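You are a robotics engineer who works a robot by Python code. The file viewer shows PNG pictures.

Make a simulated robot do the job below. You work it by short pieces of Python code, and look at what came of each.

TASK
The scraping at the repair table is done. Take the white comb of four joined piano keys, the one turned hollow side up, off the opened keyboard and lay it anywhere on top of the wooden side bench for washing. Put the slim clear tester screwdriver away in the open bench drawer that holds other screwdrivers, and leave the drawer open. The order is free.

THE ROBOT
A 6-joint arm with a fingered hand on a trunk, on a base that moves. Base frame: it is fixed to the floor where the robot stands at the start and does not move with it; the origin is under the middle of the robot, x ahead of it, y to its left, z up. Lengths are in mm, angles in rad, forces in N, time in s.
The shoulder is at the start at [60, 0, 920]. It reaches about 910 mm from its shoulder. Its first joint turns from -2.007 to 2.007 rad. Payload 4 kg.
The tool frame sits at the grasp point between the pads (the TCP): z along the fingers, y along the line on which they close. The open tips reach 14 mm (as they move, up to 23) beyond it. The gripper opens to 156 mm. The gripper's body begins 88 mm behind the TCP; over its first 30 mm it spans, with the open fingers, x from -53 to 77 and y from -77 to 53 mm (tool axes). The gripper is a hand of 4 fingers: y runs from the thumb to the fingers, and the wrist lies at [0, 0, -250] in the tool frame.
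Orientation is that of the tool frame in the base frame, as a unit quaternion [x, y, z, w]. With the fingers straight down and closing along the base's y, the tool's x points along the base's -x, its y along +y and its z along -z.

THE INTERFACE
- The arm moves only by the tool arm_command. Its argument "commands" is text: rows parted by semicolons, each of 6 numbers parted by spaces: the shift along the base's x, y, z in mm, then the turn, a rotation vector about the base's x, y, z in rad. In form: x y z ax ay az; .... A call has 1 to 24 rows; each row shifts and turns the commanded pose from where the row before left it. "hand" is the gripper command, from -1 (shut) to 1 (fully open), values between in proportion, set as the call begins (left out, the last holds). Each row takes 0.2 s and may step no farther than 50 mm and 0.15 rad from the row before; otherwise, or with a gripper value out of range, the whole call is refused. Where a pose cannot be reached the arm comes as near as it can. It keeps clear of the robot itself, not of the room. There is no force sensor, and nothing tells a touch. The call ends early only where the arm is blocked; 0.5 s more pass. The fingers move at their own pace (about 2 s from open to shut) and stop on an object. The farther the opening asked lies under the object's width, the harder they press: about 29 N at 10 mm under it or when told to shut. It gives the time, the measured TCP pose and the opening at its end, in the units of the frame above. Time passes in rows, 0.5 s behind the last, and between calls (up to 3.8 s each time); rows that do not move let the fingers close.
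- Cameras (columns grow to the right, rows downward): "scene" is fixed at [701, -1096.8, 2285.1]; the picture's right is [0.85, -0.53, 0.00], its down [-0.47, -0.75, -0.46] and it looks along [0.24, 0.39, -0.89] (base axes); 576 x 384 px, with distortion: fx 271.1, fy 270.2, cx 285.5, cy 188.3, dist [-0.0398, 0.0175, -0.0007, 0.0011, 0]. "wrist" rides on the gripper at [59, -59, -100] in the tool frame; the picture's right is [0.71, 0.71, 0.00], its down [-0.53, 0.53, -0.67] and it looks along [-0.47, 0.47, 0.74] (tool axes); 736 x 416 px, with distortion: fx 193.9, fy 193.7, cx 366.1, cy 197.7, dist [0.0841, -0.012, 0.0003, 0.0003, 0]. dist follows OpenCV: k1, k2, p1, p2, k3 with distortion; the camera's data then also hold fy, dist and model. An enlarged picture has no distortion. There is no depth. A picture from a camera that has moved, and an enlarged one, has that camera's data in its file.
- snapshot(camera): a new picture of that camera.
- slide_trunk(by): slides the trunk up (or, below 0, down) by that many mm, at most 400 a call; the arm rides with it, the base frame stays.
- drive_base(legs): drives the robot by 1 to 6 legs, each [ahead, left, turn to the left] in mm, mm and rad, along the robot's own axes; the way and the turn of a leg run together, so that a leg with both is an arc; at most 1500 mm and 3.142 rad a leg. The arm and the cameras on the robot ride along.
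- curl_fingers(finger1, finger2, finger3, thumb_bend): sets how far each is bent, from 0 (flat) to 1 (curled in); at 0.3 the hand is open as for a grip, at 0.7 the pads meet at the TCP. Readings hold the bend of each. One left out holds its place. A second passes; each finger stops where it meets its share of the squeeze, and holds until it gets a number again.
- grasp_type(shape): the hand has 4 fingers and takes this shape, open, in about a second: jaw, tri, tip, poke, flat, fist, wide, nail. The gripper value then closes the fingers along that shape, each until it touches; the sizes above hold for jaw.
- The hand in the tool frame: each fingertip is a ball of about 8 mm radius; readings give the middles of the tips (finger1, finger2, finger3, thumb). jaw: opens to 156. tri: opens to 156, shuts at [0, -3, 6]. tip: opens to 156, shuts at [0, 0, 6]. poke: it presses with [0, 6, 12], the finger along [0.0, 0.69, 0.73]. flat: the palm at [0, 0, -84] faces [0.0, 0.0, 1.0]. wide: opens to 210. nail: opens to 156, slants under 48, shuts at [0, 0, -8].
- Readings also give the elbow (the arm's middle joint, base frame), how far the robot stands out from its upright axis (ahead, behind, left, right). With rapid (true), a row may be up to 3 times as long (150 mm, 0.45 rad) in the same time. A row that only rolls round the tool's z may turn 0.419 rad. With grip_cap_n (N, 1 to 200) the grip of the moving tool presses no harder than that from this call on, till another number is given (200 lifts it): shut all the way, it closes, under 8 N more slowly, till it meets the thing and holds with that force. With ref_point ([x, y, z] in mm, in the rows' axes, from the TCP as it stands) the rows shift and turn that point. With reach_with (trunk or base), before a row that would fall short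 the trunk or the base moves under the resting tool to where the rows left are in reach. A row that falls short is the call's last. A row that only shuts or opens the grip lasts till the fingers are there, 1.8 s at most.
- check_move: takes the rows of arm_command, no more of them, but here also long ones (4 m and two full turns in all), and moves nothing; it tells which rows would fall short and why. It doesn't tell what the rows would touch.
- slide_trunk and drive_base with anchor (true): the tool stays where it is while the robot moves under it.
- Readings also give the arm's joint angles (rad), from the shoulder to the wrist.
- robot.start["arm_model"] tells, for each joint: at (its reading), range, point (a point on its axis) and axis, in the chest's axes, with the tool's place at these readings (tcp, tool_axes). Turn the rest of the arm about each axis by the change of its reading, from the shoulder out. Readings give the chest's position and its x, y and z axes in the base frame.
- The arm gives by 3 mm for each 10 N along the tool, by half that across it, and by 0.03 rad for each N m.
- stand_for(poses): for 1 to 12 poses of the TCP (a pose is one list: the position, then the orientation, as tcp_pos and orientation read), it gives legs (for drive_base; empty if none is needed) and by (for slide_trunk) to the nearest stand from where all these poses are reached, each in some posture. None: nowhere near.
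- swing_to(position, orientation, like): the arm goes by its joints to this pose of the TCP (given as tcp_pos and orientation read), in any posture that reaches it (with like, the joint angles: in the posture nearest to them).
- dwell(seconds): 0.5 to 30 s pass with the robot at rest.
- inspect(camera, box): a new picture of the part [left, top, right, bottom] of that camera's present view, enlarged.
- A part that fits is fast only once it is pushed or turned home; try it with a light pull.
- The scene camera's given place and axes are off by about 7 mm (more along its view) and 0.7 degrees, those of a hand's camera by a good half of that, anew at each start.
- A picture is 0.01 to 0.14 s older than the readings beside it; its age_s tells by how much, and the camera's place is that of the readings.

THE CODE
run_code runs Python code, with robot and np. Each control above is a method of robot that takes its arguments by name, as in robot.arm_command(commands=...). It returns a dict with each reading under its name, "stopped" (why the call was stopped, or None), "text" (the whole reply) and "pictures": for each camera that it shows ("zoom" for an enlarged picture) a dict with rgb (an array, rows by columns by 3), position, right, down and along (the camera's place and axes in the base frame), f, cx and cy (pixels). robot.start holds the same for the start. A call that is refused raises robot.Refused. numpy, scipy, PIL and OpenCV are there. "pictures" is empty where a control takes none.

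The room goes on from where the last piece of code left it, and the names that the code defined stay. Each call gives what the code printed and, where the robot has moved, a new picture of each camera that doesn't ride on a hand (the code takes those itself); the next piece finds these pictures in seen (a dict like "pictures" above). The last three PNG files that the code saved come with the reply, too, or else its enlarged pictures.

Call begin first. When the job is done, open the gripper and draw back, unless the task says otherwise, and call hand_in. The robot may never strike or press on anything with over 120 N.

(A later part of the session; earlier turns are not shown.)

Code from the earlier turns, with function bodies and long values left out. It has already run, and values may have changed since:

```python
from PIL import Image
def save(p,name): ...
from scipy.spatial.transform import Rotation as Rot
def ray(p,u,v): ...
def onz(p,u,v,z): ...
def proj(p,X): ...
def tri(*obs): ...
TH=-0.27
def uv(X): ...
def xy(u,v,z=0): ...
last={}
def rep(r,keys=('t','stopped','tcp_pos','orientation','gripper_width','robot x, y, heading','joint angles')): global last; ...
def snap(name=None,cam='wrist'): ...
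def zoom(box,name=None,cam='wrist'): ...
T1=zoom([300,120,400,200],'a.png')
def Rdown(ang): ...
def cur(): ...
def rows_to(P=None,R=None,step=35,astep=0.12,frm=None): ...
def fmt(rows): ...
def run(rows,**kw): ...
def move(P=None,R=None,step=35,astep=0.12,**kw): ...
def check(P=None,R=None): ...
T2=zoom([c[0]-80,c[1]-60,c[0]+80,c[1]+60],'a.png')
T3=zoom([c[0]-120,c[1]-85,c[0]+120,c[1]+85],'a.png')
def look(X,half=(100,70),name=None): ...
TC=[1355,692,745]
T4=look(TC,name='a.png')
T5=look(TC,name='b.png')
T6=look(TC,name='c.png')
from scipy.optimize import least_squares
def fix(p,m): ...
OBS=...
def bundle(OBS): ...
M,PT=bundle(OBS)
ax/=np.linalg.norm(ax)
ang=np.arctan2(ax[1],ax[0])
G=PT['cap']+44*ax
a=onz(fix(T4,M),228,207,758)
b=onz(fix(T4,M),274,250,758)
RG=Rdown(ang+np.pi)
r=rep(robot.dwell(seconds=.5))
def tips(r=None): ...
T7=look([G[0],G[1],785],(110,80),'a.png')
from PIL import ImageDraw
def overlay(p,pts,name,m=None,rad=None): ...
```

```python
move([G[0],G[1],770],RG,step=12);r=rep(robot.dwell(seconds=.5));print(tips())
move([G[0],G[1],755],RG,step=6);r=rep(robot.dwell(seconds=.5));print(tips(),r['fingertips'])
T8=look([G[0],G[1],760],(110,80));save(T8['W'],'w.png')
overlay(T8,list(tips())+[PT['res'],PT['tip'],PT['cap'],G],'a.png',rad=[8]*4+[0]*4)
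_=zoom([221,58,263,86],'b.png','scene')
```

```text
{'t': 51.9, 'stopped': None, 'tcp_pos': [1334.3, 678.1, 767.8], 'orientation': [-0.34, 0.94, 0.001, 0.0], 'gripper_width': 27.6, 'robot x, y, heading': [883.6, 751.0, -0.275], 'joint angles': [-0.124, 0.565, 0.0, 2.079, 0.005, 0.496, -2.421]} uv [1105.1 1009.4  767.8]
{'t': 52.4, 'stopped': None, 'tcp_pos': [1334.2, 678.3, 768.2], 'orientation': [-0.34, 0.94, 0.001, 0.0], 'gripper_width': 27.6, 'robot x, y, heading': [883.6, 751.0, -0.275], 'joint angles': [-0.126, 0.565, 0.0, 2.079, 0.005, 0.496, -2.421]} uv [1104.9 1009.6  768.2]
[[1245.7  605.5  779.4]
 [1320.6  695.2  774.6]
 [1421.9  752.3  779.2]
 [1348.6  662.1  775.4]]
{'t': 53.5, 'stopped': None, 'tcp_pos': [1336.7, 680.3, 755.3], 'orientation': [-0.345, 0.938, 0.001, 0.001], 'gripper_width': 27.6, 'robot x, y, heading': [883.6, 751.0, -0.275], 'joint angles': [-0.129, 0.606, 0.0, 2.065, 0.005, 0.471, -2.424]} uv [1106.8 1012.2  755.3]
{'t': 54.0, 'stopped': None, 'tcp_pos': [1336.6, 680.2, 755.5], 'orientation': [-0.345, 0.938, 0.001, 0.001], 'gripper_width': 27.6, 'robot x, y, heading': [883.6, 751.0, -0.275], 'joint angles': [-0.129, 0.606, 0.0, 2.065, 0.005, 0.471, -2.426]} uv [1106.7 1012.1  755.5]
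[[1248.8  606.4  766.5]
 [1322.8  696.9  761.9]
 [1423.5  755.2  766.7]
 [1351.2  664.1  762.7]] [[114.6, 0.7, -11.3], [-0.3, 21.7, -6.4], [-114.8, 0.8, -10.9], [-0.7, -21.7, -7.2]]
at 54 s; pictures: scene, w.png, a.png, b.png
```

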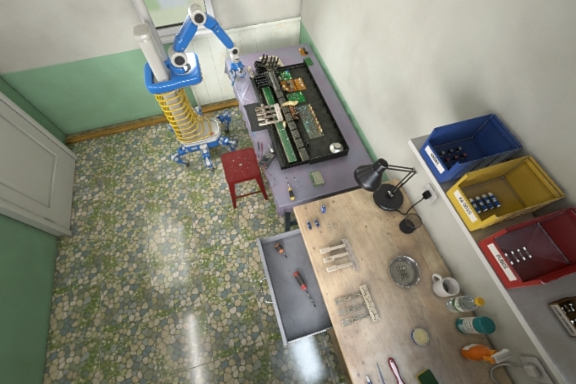

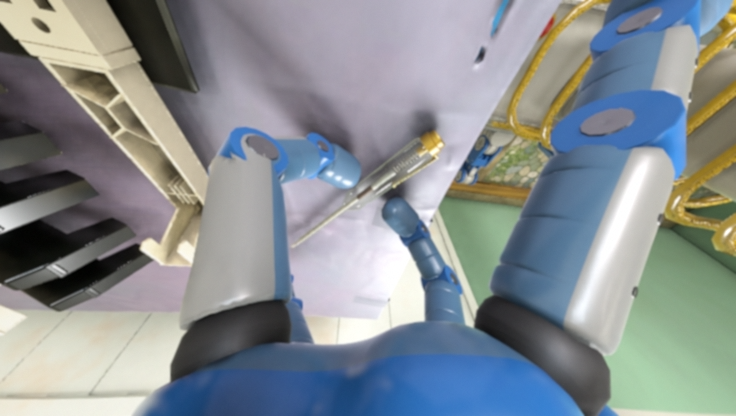

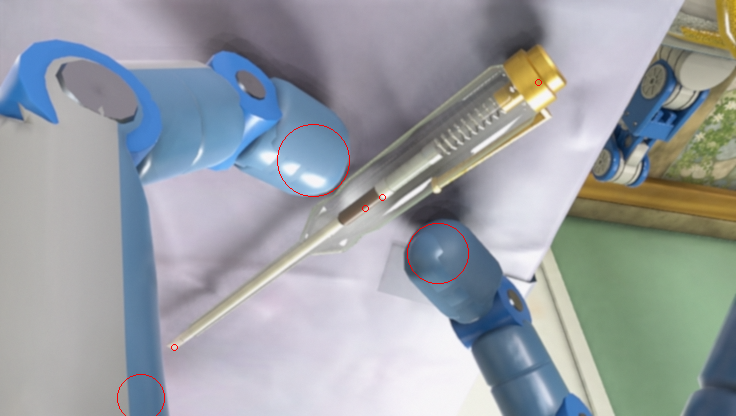

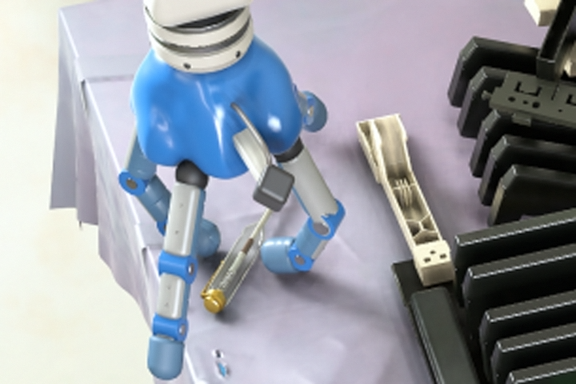

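```python
for i in range(2):
    r=run([np.array([0,0,-2.5,0,0,0]),np.zeros(6)]);print(r['fingertips'],r['bend'],r['chest position'])
T9=look([G[0],G[1],760],(70,50))
overlay(T9,list(tips())+[PT['res'],PT['tip'],PT['cap'],G],'a.png',rad=[8]*4+[0]*4)
```

```text
{'t': 54.5, 'stopped': None, 'tcp_pos': [1336.1, 680.5, 754.7], 'orientation': [-0.345, 0.938, 0.001, 0.001], 'gripper_width': 27.6, 'robot x, y, heading': [883.6, 751.0, -0.275], 'joint angles': [-0.129, 0.611, 0.0, 2.065, 0.005, 0.466, -2.426]} uv [1106.2 1012.2  754.7]
[[114.6, 0.7, -11.3], [-0.3, 21.7, -6.4], [-114.8, 0.8, -10.9], [-0.7, -21.7, -7.2]] [0.04, 0.68, 0.03, 0.57] [885.8, 752.7, 1068.3]
{'t': 55.0, 'stopped': None, 'tcp_pos': [1335.7, 680.1, 751.5], 'orientation': [-0.345, 0.938, 0.001, 0.001], 'gripper_width': 27.6, 'robot x, y, heading': [883.6, 751.0, -0.275], 'joint angles': [-0.129, 0.62, 0.0, 2.063, 0.005, 0.461, -2.426]} uv [1105.9 1011.7  751.5]
[[114.6, 0.7, -11.3], [-0.3, 21.7, -6.4], [-114.8, 0.8, -10.9], [-0.7, -21.7, -7.2]] [0.04, 0.68, 0.03, 0.57] [885.7, 752.7, 1068.3]
at 55 s; pictures: scene, a.png
```

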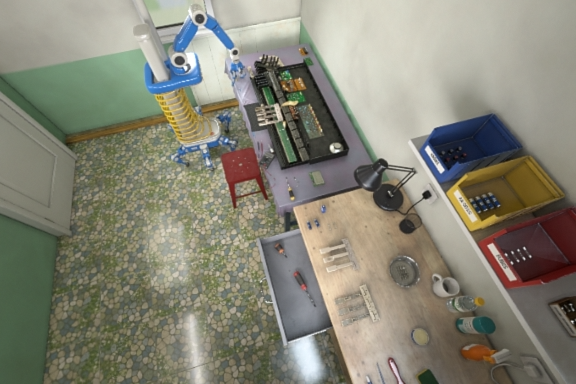

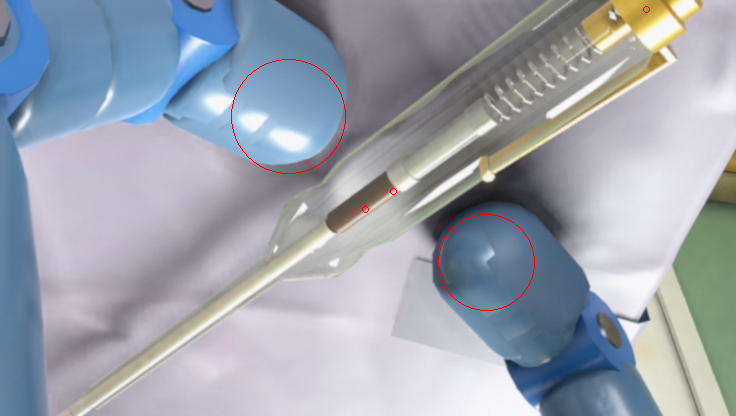

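```python
r=run([np.array([0.3,-0.5,-2.2,0,0,0]),np.zeros(6)]);print(r['fingertips'],r['bend'])
r=run([np.zeros(6)]*4,hand=-1,grip_cap_n=6);print(r['fingertips'],r['bend'])
r=rep(robot.dwell(seconds=1.0));print(r['fingertips'],r['bend']);print(tips())
T9=look([G[0],G[1],760],(90,60))
overlay(T9,list(tips())+[PT['res'],PT['tip'],PT['cap'],G],'a.png',rad=[8]*4+[0]*4)
```

```text
{'t': 55.7, 'stopped': None, 'tcp_pos': [1337.5, 679.1, 750.6], 'orientation': [-0.345, 0.938, 0.001, 0.001], 'gripper_width': 28.1, 'robot x, y, heading': [883.6, 751.0, -0.275], 'joint angles': [-0.127, 0.625, 0.0, 2.059, 0.005, 0.459, -2.426]} uv [1107.9 1011.3  750.6]
[[114.6, 0.7, -11.3], [0.1, 22.8, -8.2], [-114.8, 0.8, -10.9], [0.2, -20.8, -7.7]] [0.04, 0.68, 0.03, 0.57]
{'t': 57.1, 'stopped': None, 'tcp_pos': [1337.7, 680.1, 749.2], 'orientation': [-0.345, 0.938, 0.002, 0.001], 'gripper_width': 13.8, 'robot x, y, heading': [883.6, 751.0, -0.275], 'joint angles': [-0.127, 0.627, 0.0, 2.058, 0.007, 0.457, -2.428]} uv [1107.8 1012.3  749.2]
[[109.0, 0.1, -6.4], [0.5, 12.7, -9.3], [-110.2, 0.6, -6.9], [0.5, -13.9, -9.3]] [0.1, 0.73, 0.09, 0.6]
{'t': 58.1, 'stopped': None, 'tcp_pos': [1338.2, 680.7, 751.1], 'orientation': [-0.344, 0.939, 0.002, 0.005], 'gripper_width': 12.8, 'robot x, y, heading': [883.6, 751.0, -0.275], 'joint angles': [-0.126, 0.621, 0.0, 2.063, 0.019, 0.452, -2.44]} uv [1108.2 1013.   751.1]
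[[98.6, -0.2, 1.5], [0.5, 12.7, -9.3], [-106.8, 0.3, -4.6], [-0.6, -14.2, -7.8]] [0.18, 0.73, 0.11, 0.6]
[[1263.1  616.9  748.5]
 [1329.5  690.   760.4]
 [1419.5  749.9  756.8]
 [1347.8  670.2  758.9]]
at 58 s; pictures: scene, a.png
```

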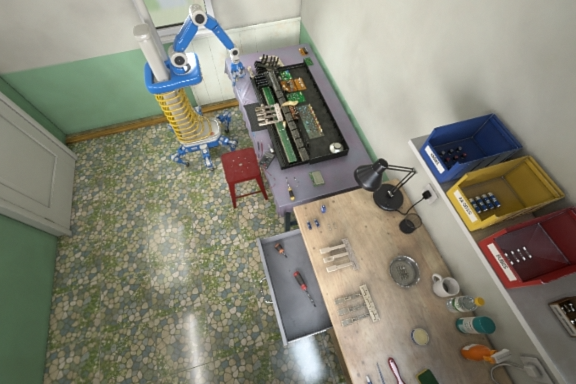

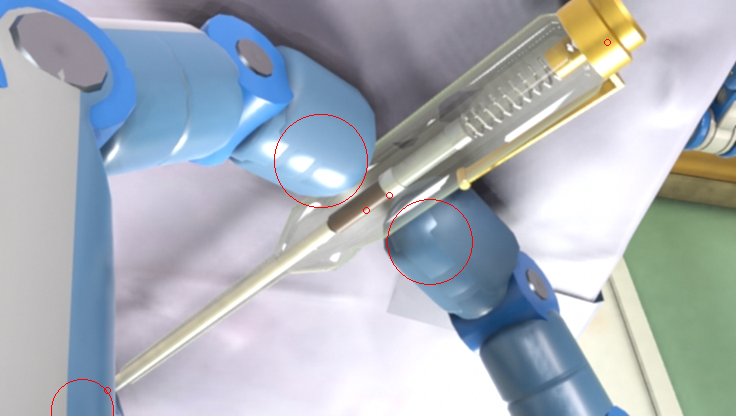

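```python
print(last['text'])
r=run([np.array([0,0,8,0,0,0])]*4);print(r['fingertips'],r['bend'])
T9=look(last['tcp_pos'],(110,75));save(T9['W'],'w.png')
overlay(T9,list(tips()),'a.png',rad=[8]*4)
_=zoom([221,58,263,86],'b.png','scene')
```

```text
t: 58.1
tcp_pos: [1338.2, 680.7, 751.1]
orientation: [-0.344, 0.939, 0.002, 0.005]
gripper_width: 12.8
shape: nail
bend: [0.18, 0.73, 0.11, 0.6]
fingertips: [[98.6, -0.2, 1.5], [0.5, 12.7, -9.3], [-106.8, 0.3, -4.6], [-0.6, -14.2, -7.8]]
joint angles: [-0.126, 0.621, 0.0, 2.063, 0.019, 0.452, -2.44]
elbow: [1153.7, 705.9, 1298.5]
trunk travel left (down, up): [-622.0, 368.0]
robot x, y, heading: [883.6, 751.0, -0.275]
stands out: [528.0, 319.0, 371.0, 372.0]
chest position: [885.5, 752.8, 1068.4]
chest axes: [[0.9628, -0.2701, 0.0002], [0.2701, 0.9628, -0.0001], [-0.0002, 0.0001, 1.0]]
{'t': 59.3, 'stopped': None, 'tcp_pos': [1337.9, 679.7, 780.4], 'orientation': [-0.345, 0.938, 0.001, 0.002], 'gripper_width': 12.5, 'robot x, y, heading': [883.6, 751.0, -0.275], 'joint angles': [-0.129, 0.539, 0.0, 2.075, 0.005, 0.527, -2.426]} uv [1108.1 1011.9  780.4]
[[90.5, 0.2, 3.5], [-0.2, 12.7, -8.1], [-100.5, -0.1, 0.1], [-0.6, -14.2, -7.8]] [0.26, 0.73, 0.16, 0.61]
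at 59 s; pictures: scene, w.png, a.png, b.png
```

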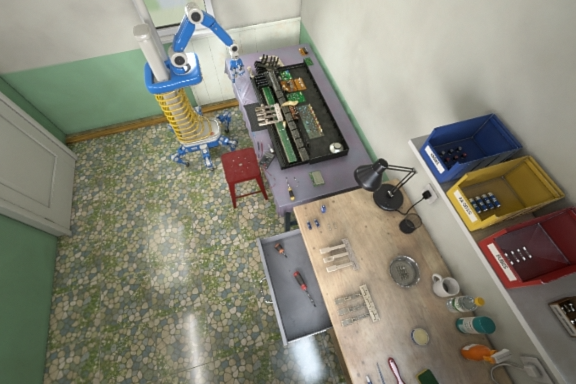

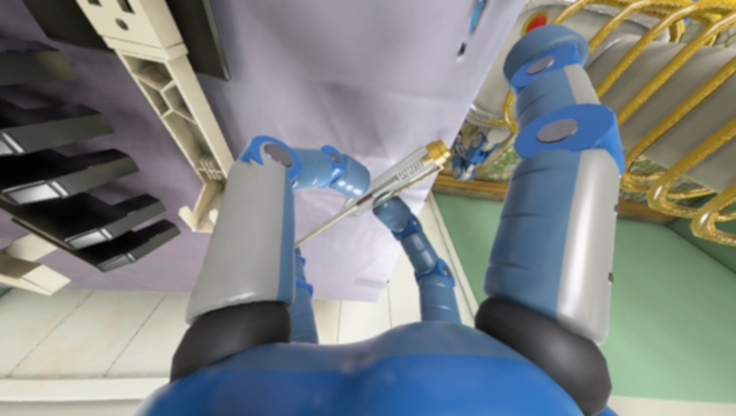

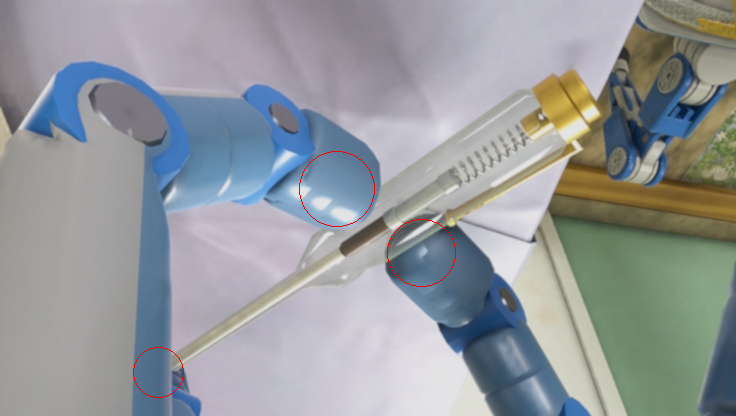

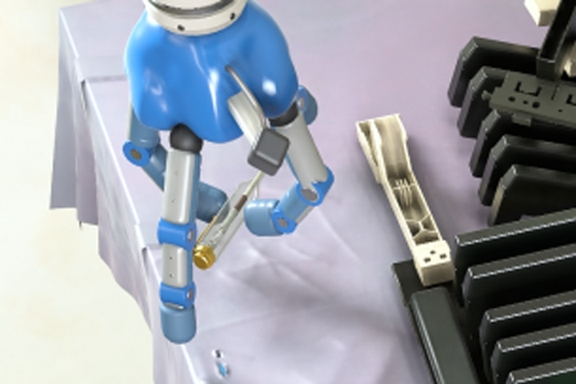

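```python
r=rep(robot.dwell(seconds=0.5));print(r['fingertips'],r['bend'])
T9=look(last['tcp_pos'],(110,75));save(T9['W'],'w.png')
overlay(T9,list(tips()),'a.png',rad=[8]*4)
_=zoom([221,58,263,86],'b.png','scene')
```

```text
{'t': 59.8, 'stopped': None, 'tcp_pos': [1337.9, 679.7, 780.2], 'orientation': [-0.345, 0.938, 0.001, 0.002], 'gripper_width': 11.3, 'robot x, y, heading': [883.6, 751.0, -0.275], 'joint angles': [-0.129, 0.539, 0.0, 2.073, 0.005, 0.527, -2.426]} uv [1108.1 1011.9  780.2]
[[89.0, 0.2, 3.6], [-0.2, 12.7, -8.1], [-100.5, -0.1, 0.1], [-0.6, -14.2, -7.8]] [0.27, 0.73, 0.16, 0.61]
at 60 s; pictures: scene, w.png, a.png, b.png
```

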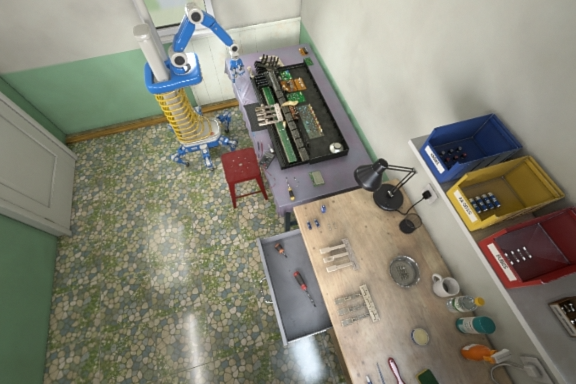

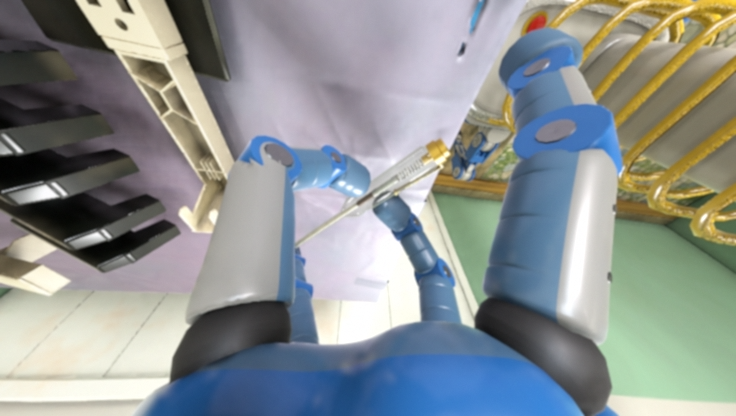

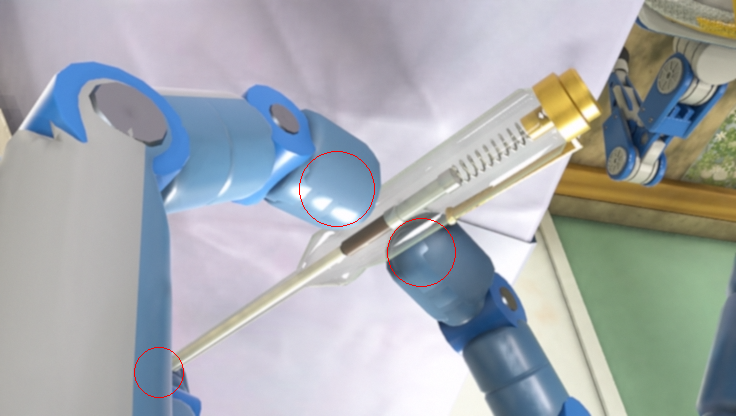

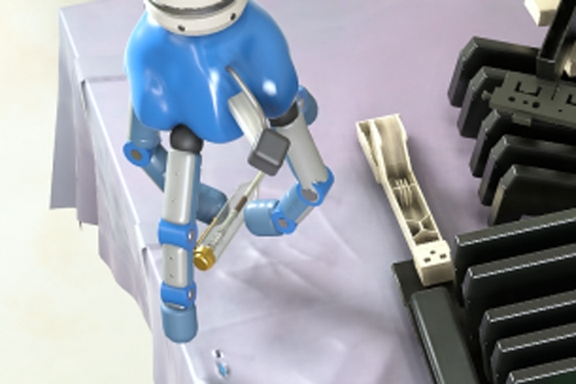

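```python
for i in range(3):
    r=robot.dwell(seconds=1.5);print(r['gripper_width'],r['fingertips'],r['bend'])
rep(r)
T9=look(last['tcp_pos'],(110,75))
overlay(T9,list(tips()),'a.png',rad=[8]*4)
```

```text
11.3 [[89.0, 0.2, 3.6], [-0.2, 12.7, -8.1], [-100.5, -0.1, 0.1], [-0.6, -14.2, -7.8]] [0.27, 0.73, 0.16, 0.61]
11.8 [[89.0, 0.2, 3.6], [-0.2, 12.7, -8.1], [-100.5, -0.1, 0.1], [-0.6, -14.2, -7.8]] [0.27, 0.73, 0.16, 0.61]
11.8 [[89.0, 0.2, 3.6], [-0.2, 12.7, -8.1], [-100.5, -0.1, 0.1], [-0.6, -14.2, -7.8]] [0.27, 0.73, 0.16, 0.61]
{'t': 64.3, 'stopped': None, 'tcp_pos': [1337.9, 679.8, 780.2], 'orientation': [-0.345, 0.938, 0.001, 0.002], 'gripper_width': 11.8, 'robot x, y, heading': [883.6, 751.0, -0.275], 'joint angles': [-0.129, 0.541, 0.0, 2.073, 0.005, 0.527, -2.426]} uv [1108.1 1012.   780.2]
at 64 s; pictures: scene, a.png
```

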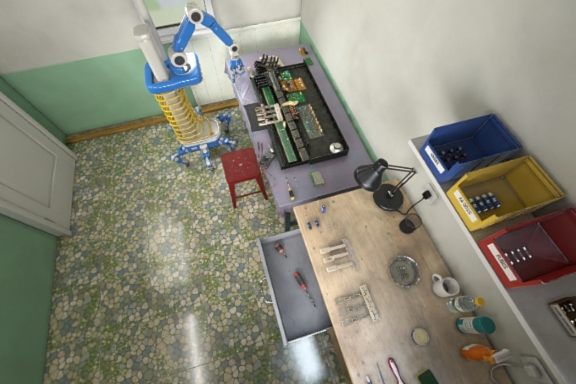

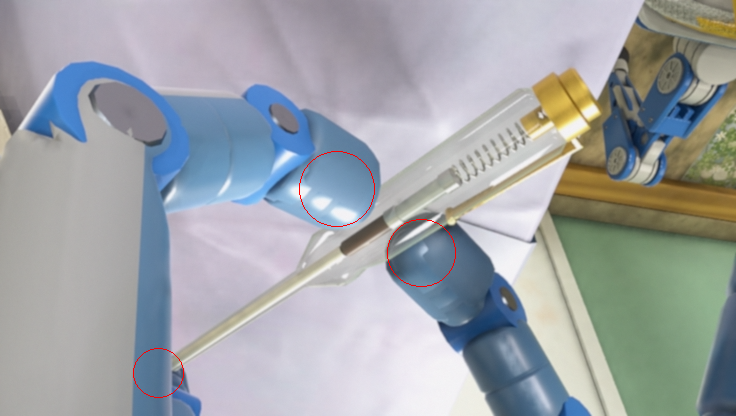

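```python
move([1337,679,900],RG,step=15)
move([1325,640,960],Rdown(TH+np.pi/2),step=15,astep=0.11)
print(last['fingertips'])
T9=look(last['tcp_pos'],(110,75));save(T9['W'],'w.png')
overlay(T9,list(tips()),'a.png',rad=[8]*4)
```

```text
{'t': 66.3, 'stopped': None, 'tcp_pos': [1335.9, 679.5, 902.7], 'orientation': [-0.341, 0.94, -0.003, -0.001], 'gripper_width': 11.8, 'robot x, y, heading': [883.6, 751.0, -0.275], 'joint angles': [-0.133, 0.25, 0.0, 2.053, -0.007, 0.84, -2.403]} uv [1106.3 1011.2  902.7]
{'t': 71.6, 'stopped': None, 'tcp_pos': [1324.8, 639.6, 959.0], 'orientation': [0.798, 0.602, 0.0, 0.003], 'gripper_width': 0.1, 'robot x, y, heading': [883.6, 751.0, -0.275], 'joint angles': [-0.026, 0.14, 0.0, 2.007, -0.003, 0.988, 0.033]} uv [1106.2  969.8  959. ]
[[115.1, -0.1, -11.1], [0.3, 6.1, -8.2], [-109.8, -0.2, -7.0], [0.2, -7.4, -8.4]]
at 72 s; pictures: scene, w.png, a.png
```

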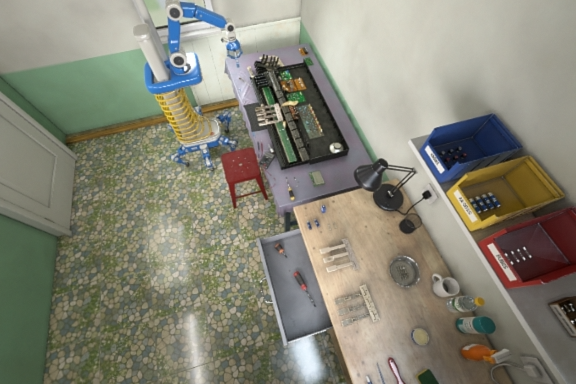

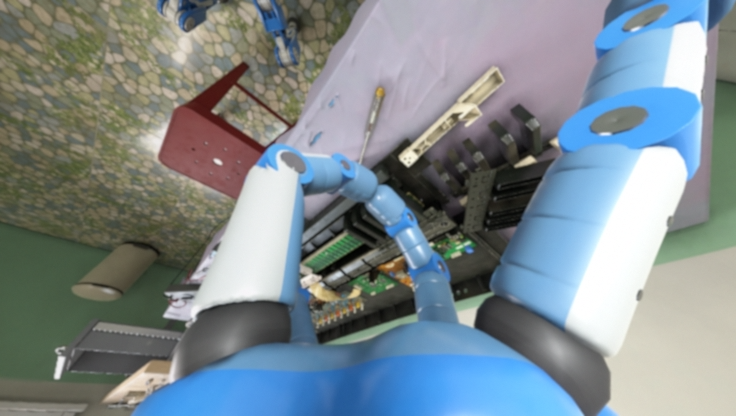

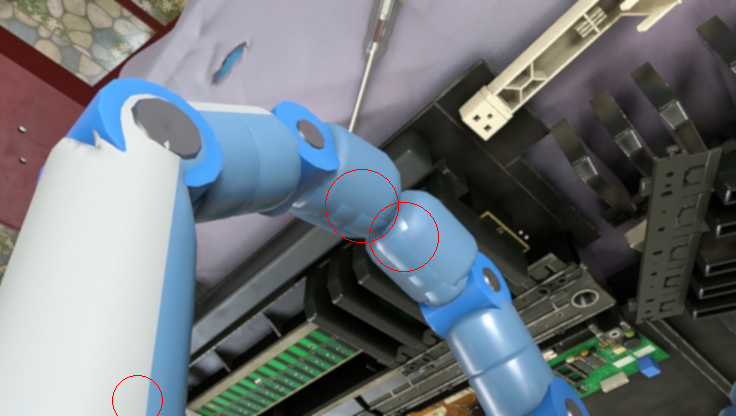

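```python
rep(robot.grasp_type(shape='jaw'))
move([1325,640,900],Rdown(TH+np.pi/2))
rep(robot.dwell(seconds=0.5))
B1=look([1335,640,755],(110,75),'a.png');save(B1['W'],'w.png')
BS=zoom([221,58,275,94],'b.png','scene')
```

```text
{'t': 72.5, 'stopped': None, 'tcp_pos': [1324.8, 639.6, 959.3], 'orientation': [0.798, 0.603, 0.001, 0.003], 'gripper_width': 148.7, 'robot x, y, heading': [883.6, 751.0, -0.275], 'joint angles': [-0.026, 0.14, 0.0, 2.007, -0.003, 0.99, 0.031]} uv [1106.2  969.8  959.3]
{'t': 73.7, 'stopped': None, 'tcp_pos': [1323.2, 641.1, 899.9], 'orientation': [0.795, 0.606, -0.001, 0.0], 'gripper_width': 155.8, 'robot x, y, heading': [883.6, 751.0, -0.275], 'joint angles': [-0.026, 0.246, 0.0, 2.066, 0.0, 0.831, 0.019]} uv [1104.3  970.8  899.9]
{'t': 74.2, 'stopped': None, 'tcp_pos': [1323.6, 640.9, 899.9], 'orientation': [0.795, 0.606, -0.001, 0.0], 'gripper_width': 155.8, 'robot x, y, heading': [883.6, 751.0, -0.275], 'joint angles': [-0.026, 0.246, 0.0, 2.066, 0.0, 0.831, 0.019]} uv [1104.7  970.7  899.9]
at 74 s; pictures: scene, a.png, w.png, b.png
```

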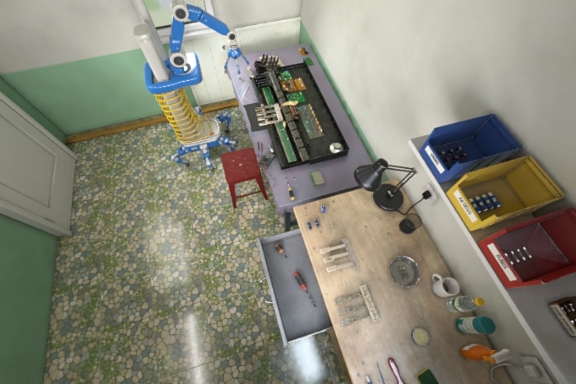

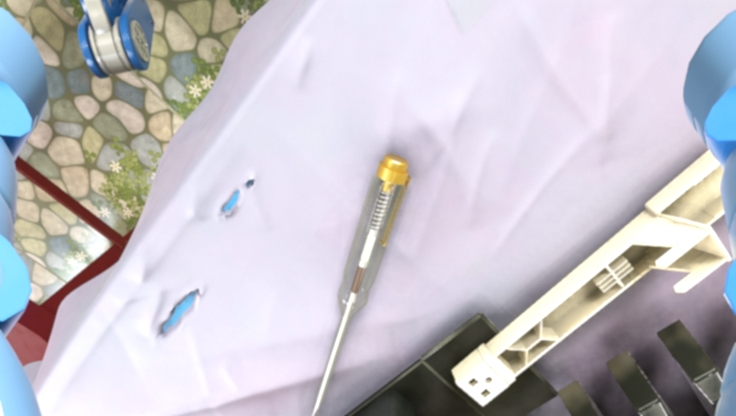

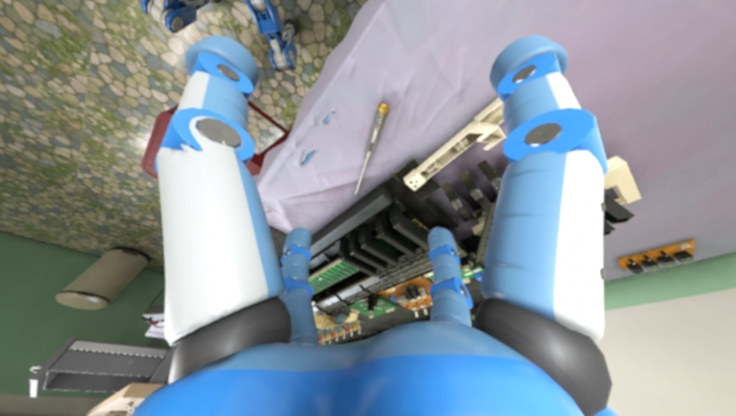

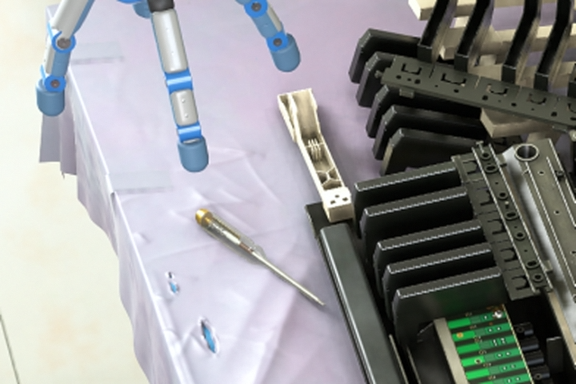

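```python
B1f=fix(B1,M);Wf=fix(B1['W'],M)
cap=onz(B1f,393,171,758);res=onz(B1f,358,279,758);tip=onz(Wf,355,194,757)
print(cap,res,tip,uv(cap),uv(res),uv(tip),np.linalg.norm(tip-cap))
print('kb corner',uv(onz(B1f,481,314,760)),uv(onz(B1f,350,412,760)),uv(onz(B1f,481,314,770)))
for sh in ('jaw','tri'):
    rep(robot.grasp_type(shape=sh))
    for w in (60,30,10):
        r=robot.arm_command(commands='0 0 0 0 0 0',hand=-1+2*w/156,grip_cap_n=200);r=robot.dwell(seconds=1);print(sh,w,r['gripper_width'],r['fingertips'],r['bend'])
        if w==30:
            snap(sh+'.png')
            if sh=='jaw': zoom([215,40,260,76],'js.png','scene')
rep(r)
```

```text
[1334.8  652.6  758. ] [1347.   604.2  758. ] [1368.   518.2  757. ] [1112.3  985.   758. ] [1137.1  941.6  758. ] [1180.3  864.3  757. ] 138.4970380175482
kb corner [1191.5  972.   760. ] [1191.6  883.4  760. ] [1185.3  974.2  770. ]
{'t': 75.1, 'stopped': None, 'tcp_pos': [1323.4, 641.0, 900.1], 'orientation': [0.795, 0.606, -0.001, 0.0], 'gripper_width': 155.8, 'robot x, y, heading': [883.6, 751.0, -0.275], 'joint angles': [-0.026, 0.246, 0.0, 2.066, 0.0, 0.831, 0.019]} uv [1104.5  970.8  900.1]
jaw 60 59.2 [[36.4, -0.6, 6.0], [0.5, 37.8, 6.2], [-37.4, 0.6, 6.2], [-0.2, -38.1, 6.0]] [0.55, 0.55, 0.55, 0.55]
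jaw 30 30.0 [[22.2, -0.6, 7.2], [0.0, 23.0, 6.6], [-23.2, 0.4, 6.3], [0.6, -22.8, 5.6]] [0.62, 0.62, 0.63, 0.62]
jaw 10 9.8 [[13.2, 0.0, 6.5], [0.4, 12.9, 6.2], [-13.5, 0.1, 6.1], [0.0, -12.4, 5.7]] [0.67, 0.67, 0.67, 0.67]
{'t': 84.6, 'stopped': None, 'tcp_pos': [1323.3, 641.0, 900.1], 'orientation': [0.795, 0.606, -0.001, 0.0], 'gripper_width': 146.5, 'robot x, y, heading': [883.6, 751.0, -0.275], 'joint angles': [-0.026, 0.246, 0.0, 2.066, 0.0, 0.831, 0.019]} uv [1104.4  970.7  900.1]
tri 60 59.6 [[37.4, 0.5, 6.1], [0.4, 38.1, 6.0], [-37.6, 0.0, 6.9], [-0.5, -38.0, 6.3]] [0.55, 0.55, 0.55, 0.55]
tri 30 29.2 [[22.4, -0.5, 6.0], [0.2, 23.1, 6.3], [-22.6, -0.3, 5.9], [0.5, -23.6, 6.2]] [0.63, 0.62, 0.62, 0.63]
tri 10 8.5 [[13.0, 0.2, 7.2], [-0.5, 13.2, 6.3], [-12.6, 0.2, 5.7], [-0.9, -13.3, 7.1]] [0.67, 0.68, 0.67, 0.68]
{'t': 92.8, 'stopped': None, 'tcp_pos': [1323.3, 641.0, 900.1], 'orientation': [0.795, 0.606, -0.001, 0.0], 'gripper_width': 8.5, 'robot x, y, heading': [883.6, 751.0, -0.275], 'joint angles': [-0.026, 0.246, 0.0, 2.066, 0.0, 0.831, 0.019]} uv [1104.4  970.7  900.1]
at 93 s; pictures: scene, jaw.png, js.png, tri.png
```

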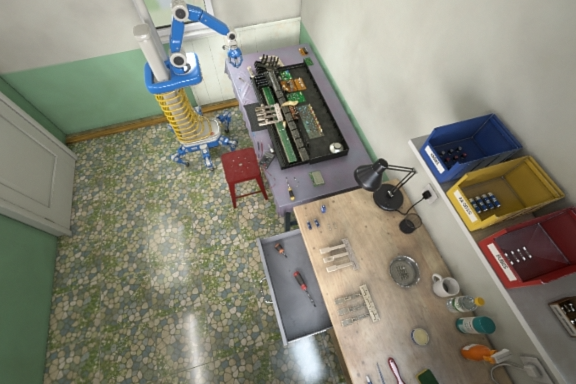

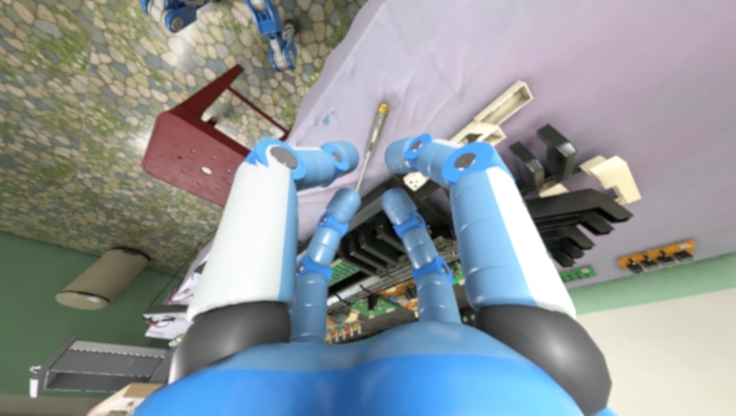

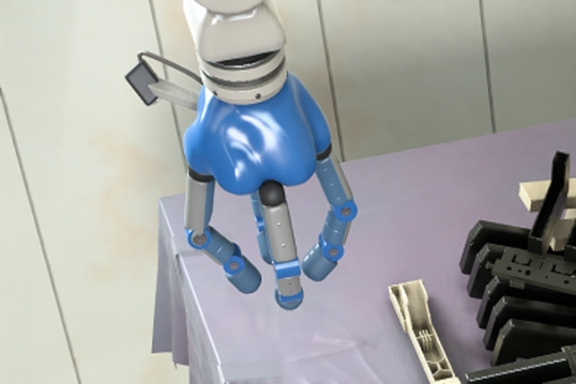

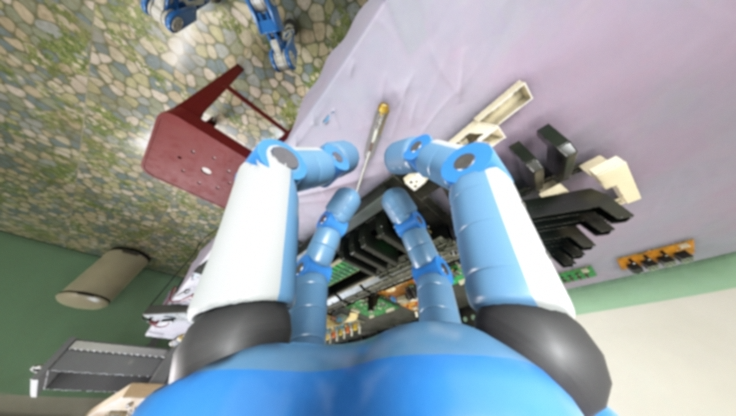

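```python
rep(robot.grasp_type(shape='jaw'))
ax=tip-cap;ax[2]=0;ax/=np.linalg.norm(ax);ang=np.arctan2(ax[1],ax[0])
G=cap+37*ax;RG=Rdown(ang+3*np.pi/4);print(G,ang)
move([G[0],G[1],850],RG,hand=-1+2*52/156);rep(robot.dwell(seconds=1.5))
move([G[0],G[1],800],RG,step=15);rep(robot.dwell(seconds=.5));print(tips())
B2=look([G[0],G[1],775],(110,75));save(B2['W'],'w.png')
overlay(B2,list(tips())+[cap,res,tip,G],'a.png',rad=[8]*4+[0]*4)
```

```text
{'t': 93.7, 'stopped': None, 'tcp_pos': [1323.3, 641.0, 900.1], 'orientation': [0.795, 0.606, -0.001, 0.0], 'gripper_width': 148.5, 'robot x, y, heading': [883.6, 751.0, -0.275], 'joint angles': [-0.026, 0.246, 0.0, 2.066, 0.0, 0.831, 0.019]} uv [1104.4  970.7  900.1]
[1343.7  616.7  758. ] -1.3280995234316246
{'t': 95.0, 'stopped': None, 'tcp_pos': [1343.0, 618.2, 851.9], 'orientation': [0.871, 0.492, 0.001, 0.002], 'gripper_width': 102.5, 'robot x, y, heading': [883.5, 751.0, -0.275], 'joint angles': [0.016, 0.412, 0.0, 2.002, -0.002, 0.726, 0.255]} uv [1129.5  954.   851.9]
{'t': 96.7, 'stopped': None, 'tcp_pos': [1343.5, 618.0, 851.8], 'orientation': [0.87, 0.493, 0.001, 0.002], 'gripper_width': 51.1, 'robot x, y, heading': [883.6, 751.0, -0.275], 'joint angles': [0.014, 0.41, 0.0, 2.002, -0.003, 0.724, 0.255]} uv [1130.   954.   851.8]
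{'t': 97.9, 'stopped': None, 'tcp_pos': [1344.7, 615.0, 797.6], 'orientation': [0.871, 0.492, -0.002, -0.003], 'gripper_width': 51.1, 'robot x, y, heading': [883.6, 751.0, -0.275], 'joint angles': [0.021, 0.541, 0.0, 1.991, 0.002, 0.616, 0.244]} uv [1131.9  951.4  797.6]
{'t': 98.4, 'stopped': None, 'tcp_pos': [1344.7, 615.2, 797.8], 'orientation': [0.87, 0.494, -0.001, -0.003], 'gripper_width': 51.1, 'robot x, y, heading': [883.6, 751.0, -0.275], 'joint angles': [0.021, 0.539, 0.0, 1.991, 0.002, 0.614, 0.246]} uv [1131.9  951.6  797.8]
[[1360.5  643.6  791.8]
 [1374.2  598.   792. ]
 [1327.4  586.5  791.6]
 [1315.2  633.4  792.2]]
at 98 s; pictures: scene, w.png, a.png
```

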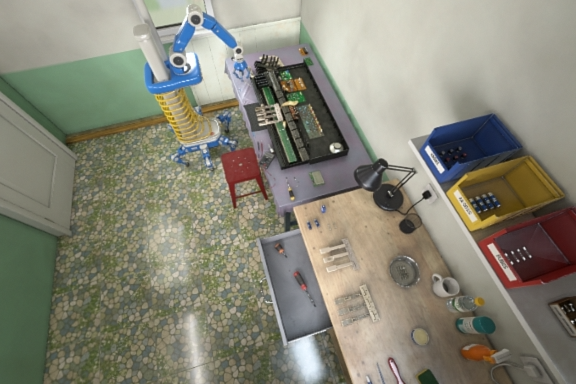

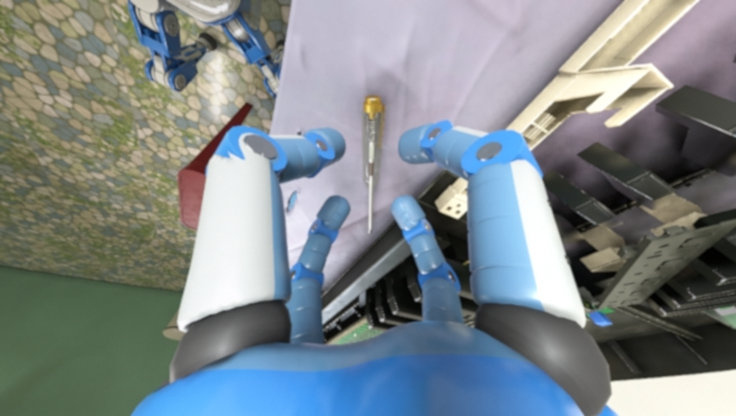

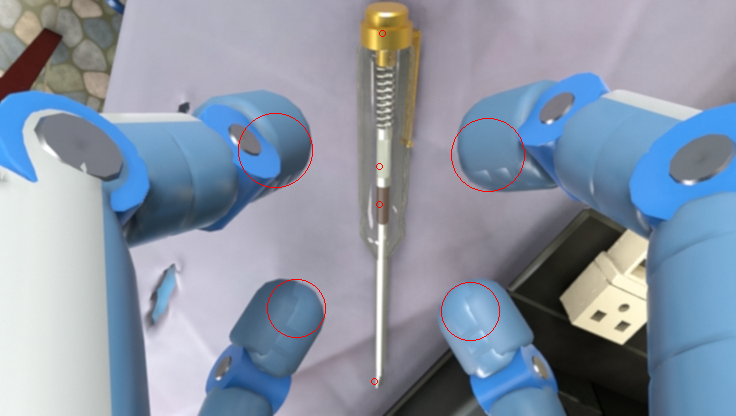

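```python
K1=zoom([380,150,480,260],'a.png')
def crop(p,box,s,name):
    im=Image.fromarray(p['rgb']).crop(box);im=im.resize((im.width*s,im.height*s),Image.BICUBIC);im.save(name)
save(T1,'b.png');save(T5,'c.png')
```

```text
at 98 s; pictures: a.png, b.png, c.png
```

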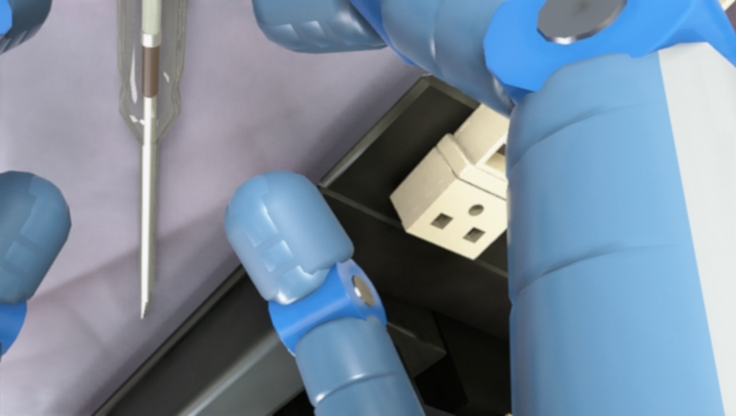

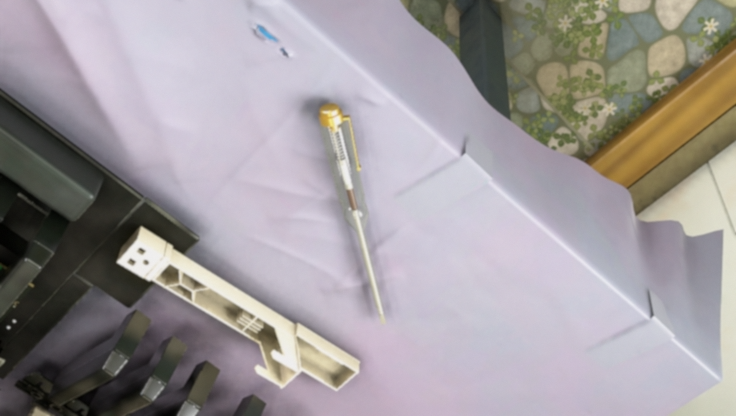

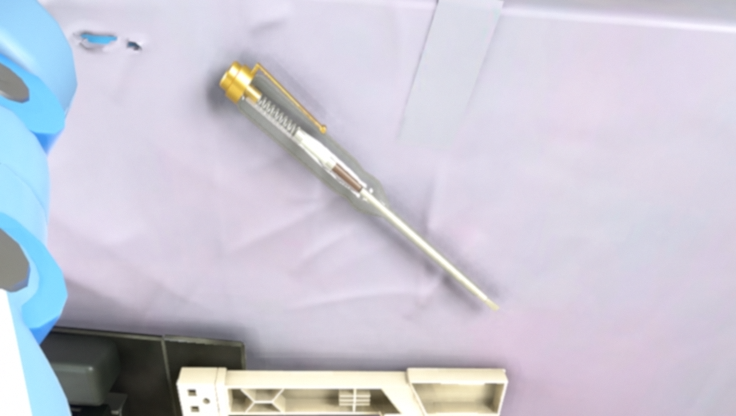

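```python
def trif(*obs):
    X,e=tri(*[(fix(p,M),a,b) for p,a,b in obs]);print(X,'uv',uv(X),e);return X
trif((K1,428,76),(T1,199,238),(T5,244,343),(B1,481,314))
trif((K1,476,209),(T1,141,251),(T5,206,401),(B1,487,380))
trif((K1,443,352),(T1,76,221))
trif((T1,102,178),(T5,112,345))
```

```text
[1408.4  619.4  759.4] uv [1192.2  972.6  759.4] [0.6, 0.4, 0.5, 0.8]
[1430.4  594.   769.6] uv [1220.1  954.   769.6] [2.6, 3.7, 1.7, 0.6]
[1428.4  558.3  782.8] uv [1227.8  919.1  782.8] [10.6, 10.6]
[1397.1  559.4  762.9] uv [1197.3  911.8  762.9] [0.6, 0.6]
at 98 s; pictures: none, as the robot has not moved
```

```python
B2f=fix(B2,M)
cap=onz(B2f,386,34,758);res=onz(B2f,383,205,758);tip=onz(B2f,377,388,757.5)
ax=tip-cap;ax[2]=0;ax/=np.linalg.norm(ax);ang=np.arctan2(ax[1],ax[0])
G=cap+37*ax;RG=Rdown(ang+3*np.pi/4);print(G,ang)
move([G[0],G[1],775],RG,step=10);rep(robot.dwell(seconds=.5))
move([G[0],G[1],765],RG,step=5);rep(robot.dwell(seconds=.5));print(tips(),tips().mean(0))
B3=look([G[0],G[1],760],(90,65));save(B3['W'],'w.png')
overlay(B3,list(tips())+[cap,res,tip,G],'a.png',rad=[8]*4+[0]*4)
```

```text
[1344.5  616.7  758. ] -1.3263407104932436
{'t': 99.5, 'stopped': None, 'tcp_pos': [1345.4, 617.3, 775.7], 'orientation': [0.872, 0.489, 0.001, 0.001], 'gripper_width': 51.1, 'robot x, y, heading': [883.6, 751.0, -0.275], 'joint angles': [0.016, 0.592, 0.0, 1.997, -0.003, 0.55, 0.262]} uv [1132.   953.8  775.7]
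{'t': 100.0, 'stopped': None, 'tcp_pos': [1345.3, 617.4, 775.3], 'orientation': [0.872, 0.489, 0.001, 0.001], 'gripper_width': 51.1, 'robot x, y, heading': [883.6, 751.0, -0.275], 'joint angles': [0.016, 0.592, 0.0, 1.998, -0.003, 0.55, 0.262]} uv [1131.9  953.9  775.3]
{'t': 100.9, 'stopped': None, 'tcp_pos': [1342.6, 616.5, 765.5], 'orientation': [0.87, 0.493, 0.001, 0.002], 'gripper_width': 51.1, 'robot x, y, heading': [883.6, 751.0, -0.275], 'joint angles': [0.017, 0.616, 0.0, 1.995, -0.003, 0.527, 0.251]} uv [1129.5  952.3  765.5]
{'t': 101.4, 'stopped': None, 'tcp_pos': [1342.5, 616.4, 765.5], 'orientation': [0.87, 0.493, 0.001, 0.002], 'gripper_width': 51.4, 'robot x, y, heading': [883.6, 751.0, -0.275], 'joint angles': [0.019, 0.616, 0.0, 1.995, -0.002, 0.525, 0.25]} uv [1129.4  952.2  765.5]
[[1360.1  645.8  759.8]
 [1372.   599.1  760.1]
 [1325.2  587.7  759.3]
 [1313.1  634.6  759.5]] [1342.6  616.8  759.7]
at 101 s; pictures: scene, w.png, a.png
```

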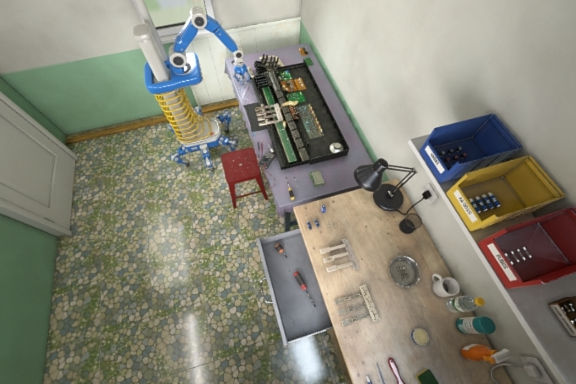

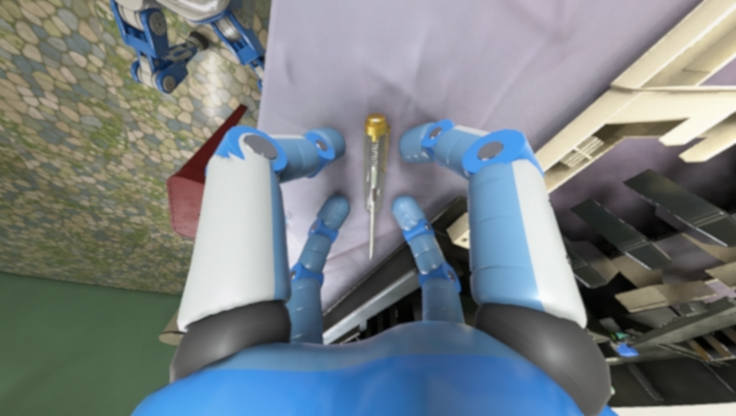

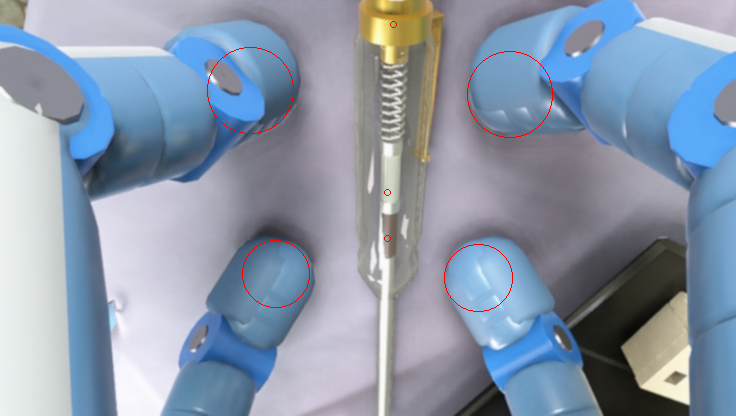

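```python
r=run([np.array([1.5,0.3,-1.6,0,0,0]),np.zeros(6)]);print(tips())
r=run([np.zeros(6)]*5,hand=-1,grip_cap_n=12);print(r['fingertips'],r['bend'])
r=rep(robot.dwell(seconds=1.5));print(r['fingertips'],r['bend']);print(tips())
B3=look([G[0],G[1],760],(90,65));save(B3['W'],'w.png')
overlay(B3,list(tips())+[cap,res,tip,G],'a.png',rad=[8]*4+[0]*4)
```

```text
{'t': 102.0, 'stopped': None, 'tcp_pos': [1344.2, 617.5, 764.8], 'orientation': [0.87, 0.493, 0.0, 0.001], 'gripper_width': 52.5, 'robot x, y, heading': [883.6, 751.0, -0.275], 'joint angles': [0.017, 0.621, 0.0, 1.99, -0.003, 0.531, 0.251]} uv [1130.8  953.7  764.8]
[[1360.4  647.6  758.9]
 [1373.1  600.5  758.5]
 [1326.9  588.8  758.6]
 [1314.8  635.7  758.9]]
{'t': 103.6, 'stopped': None, 'tcp_pos': [1345.3, 616.8, 765.7], 'orientation': [0.871, 0.492, 0.001, 0.001], 'gripper_width': 21.4, 'robot x, y, heading': [883.6, 751.0, -0.275], 'joint angles': [0.016, 0.621, 0.0, 1.988, -0.002, 0.532, 0.253]} uv [1132.   953.3  765.7]
[[20.6, 0.3, 5.5], [0.0, 21.4, 6.1], [-18.1, -1.4, 6.4], [0.5, -17.4, 5.9]] [0.63, 0.63, 0.65, 0.65]
{'t': 105.1, 'stopped': None, 'tcp_pos': [1345.7, 617.3, 763.6], 'orientation': [0.871, 0.492, 0.001, 0.002], 'gripper_width': 23.8, 'robot x, y, heading': [883.6, 751.0, -0.275], 'joint angles': [0.017, 0.623, 0.0, 1.988, -0.002, 0.527, 0.253]} uv [1132.3  953.9  763.6]
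[[18.2, 2.3, 3.5], [0.4, 17.6, 5.2], [-16.1, -1.9, 5.1], [0.1, -16.1, 4.6]] [0.66, 0.66, 0.67, 0.64]
[[1357.1  631.7  760.1]
 [1361.   608.5  758.5]
 [1335.8  604.5  758.5]
 [1332.   625.7  758.9]]
at 105 s; pictures: scene, w.png, a.png
```

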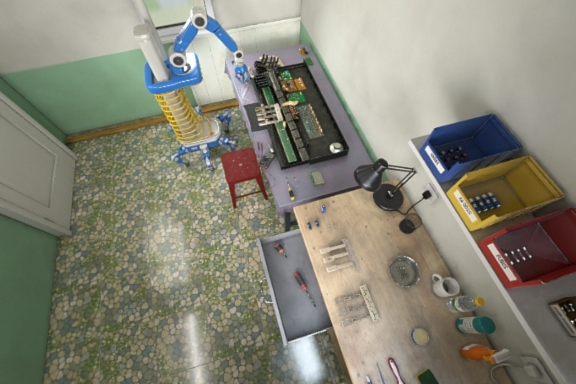

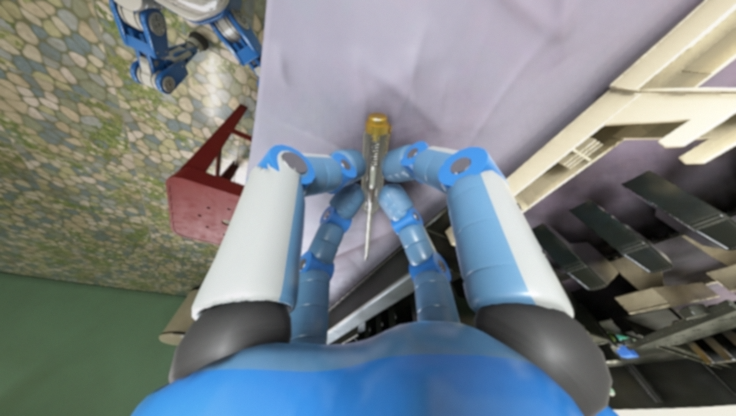

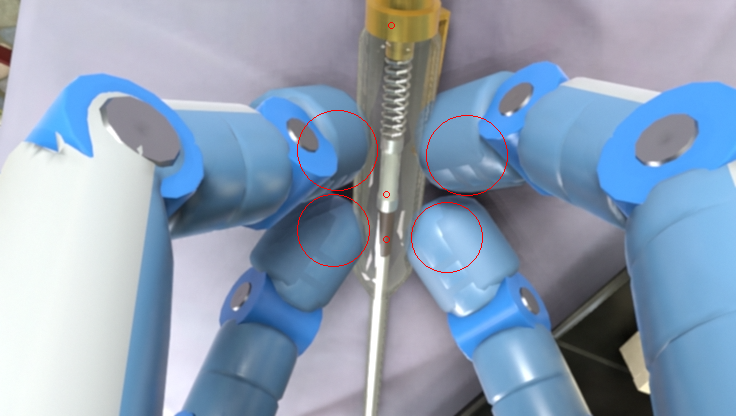

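```python
r=run([np.array([0,0,4,0,0,0])]*4);print(r['fingertips'],r['bend'])
HB=[310,100,430,270]
H0=zoom(HB)
rows=[np.array([0,0,0,0,0,.1])]*2+[np.array([0,0,0,0,0,-.1])]*4+[np.array([0,0,0,0,0,.1])]*2
rows+=[np.array([-8,8,0,0,0,0]),np.array([8,-8,0,0,0,0])]*2+[np.array([0,0,10,0,0,0]),np.array([0,0,-10,0,0,0])]*2
r=run(rows);print(r['fingertips'],r['bend'])
H1=zoom(HB)
r=rep(robot.dwell(seconds=15));print(r['fingertips'],r['bend'])
H2=zoom(HB)
def strip(ps,name): Image.fromarray(np.concatenate([p['rgb'][:,218:518] for p in ps],1)).save(name)
print(H0['rgb'].shape)
strip([H0,H1,H2],'a.png')
_=zoom([225,62,261,86],'b.png','scene')
```

```text
{'t': 106.2, 'stopped': None, 'tcp_pos': [1345.4, 617.9, 779.6], 'orientation': [0.871, 0.492, 0.001, 0.002], 'gripper_width': 23.2, 'robot x, y, heading': [883.6, 751.0, -0.275], 'joint angles': [0.014, 0.585, 0.0, 1.995, -0.003, 0.559, 0.257]} uv [1131.8  954.4  779.6]
[[18.8, 1.0, 4.3], [0.4, 17.6, 5.2], [-16.1, -1.9, 5.1], [0.0, -17.1, 5.7]] [0.66, 0.66, 0.67, 0.64]
{'t': 110.3, 'stopped': None, 'tcp_pos': [1344.8, 617.3, 779.7], 'orientation': [0.871, 0.492, -0.001, 0.001], 'gripper_width': 22.8, 'robot x, y, heading': [883.6, 751.0, -0.275], 'joint angles': [0.016, 0.586, 0.0, 1.991, -0.002, 0.564, 0.255]} uv [1131.4  953.6  779.7]
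[[18.8, 1.0, 4.3], [0.3, 17.1, 4.6], [-15.4, -0.4, 4.8], [0.0, -17.1, 5.7]] [0.66, 0.66, 0.66, 0.64]
{'t': 125.3, 'stopped': None, 'tcp_pos': [1345.2, 617.0, 779.3], 'orientation': [0.871, 0.492, -0.002, 0.001], 'gripper_width': 22.8, 'robot x, y, heading': [883.6, 751.0, -0.275], 'joint angles': [0.017, 0.586, 0.0, 1.991, -0.002, 0.564, 0.255]} uv [1131.9  953.5  779.3]
[[18.8, 1.0, 4.3], [0.3, 17.1, 4.6], [-15.4, -0.4, 4.8], [0.0, -17.1, 5.7]] [0.66, 0.66, 0.66, 0.64]
(416, 736, 3)
at 125 s; pictures: scene, a.png, b.png
```

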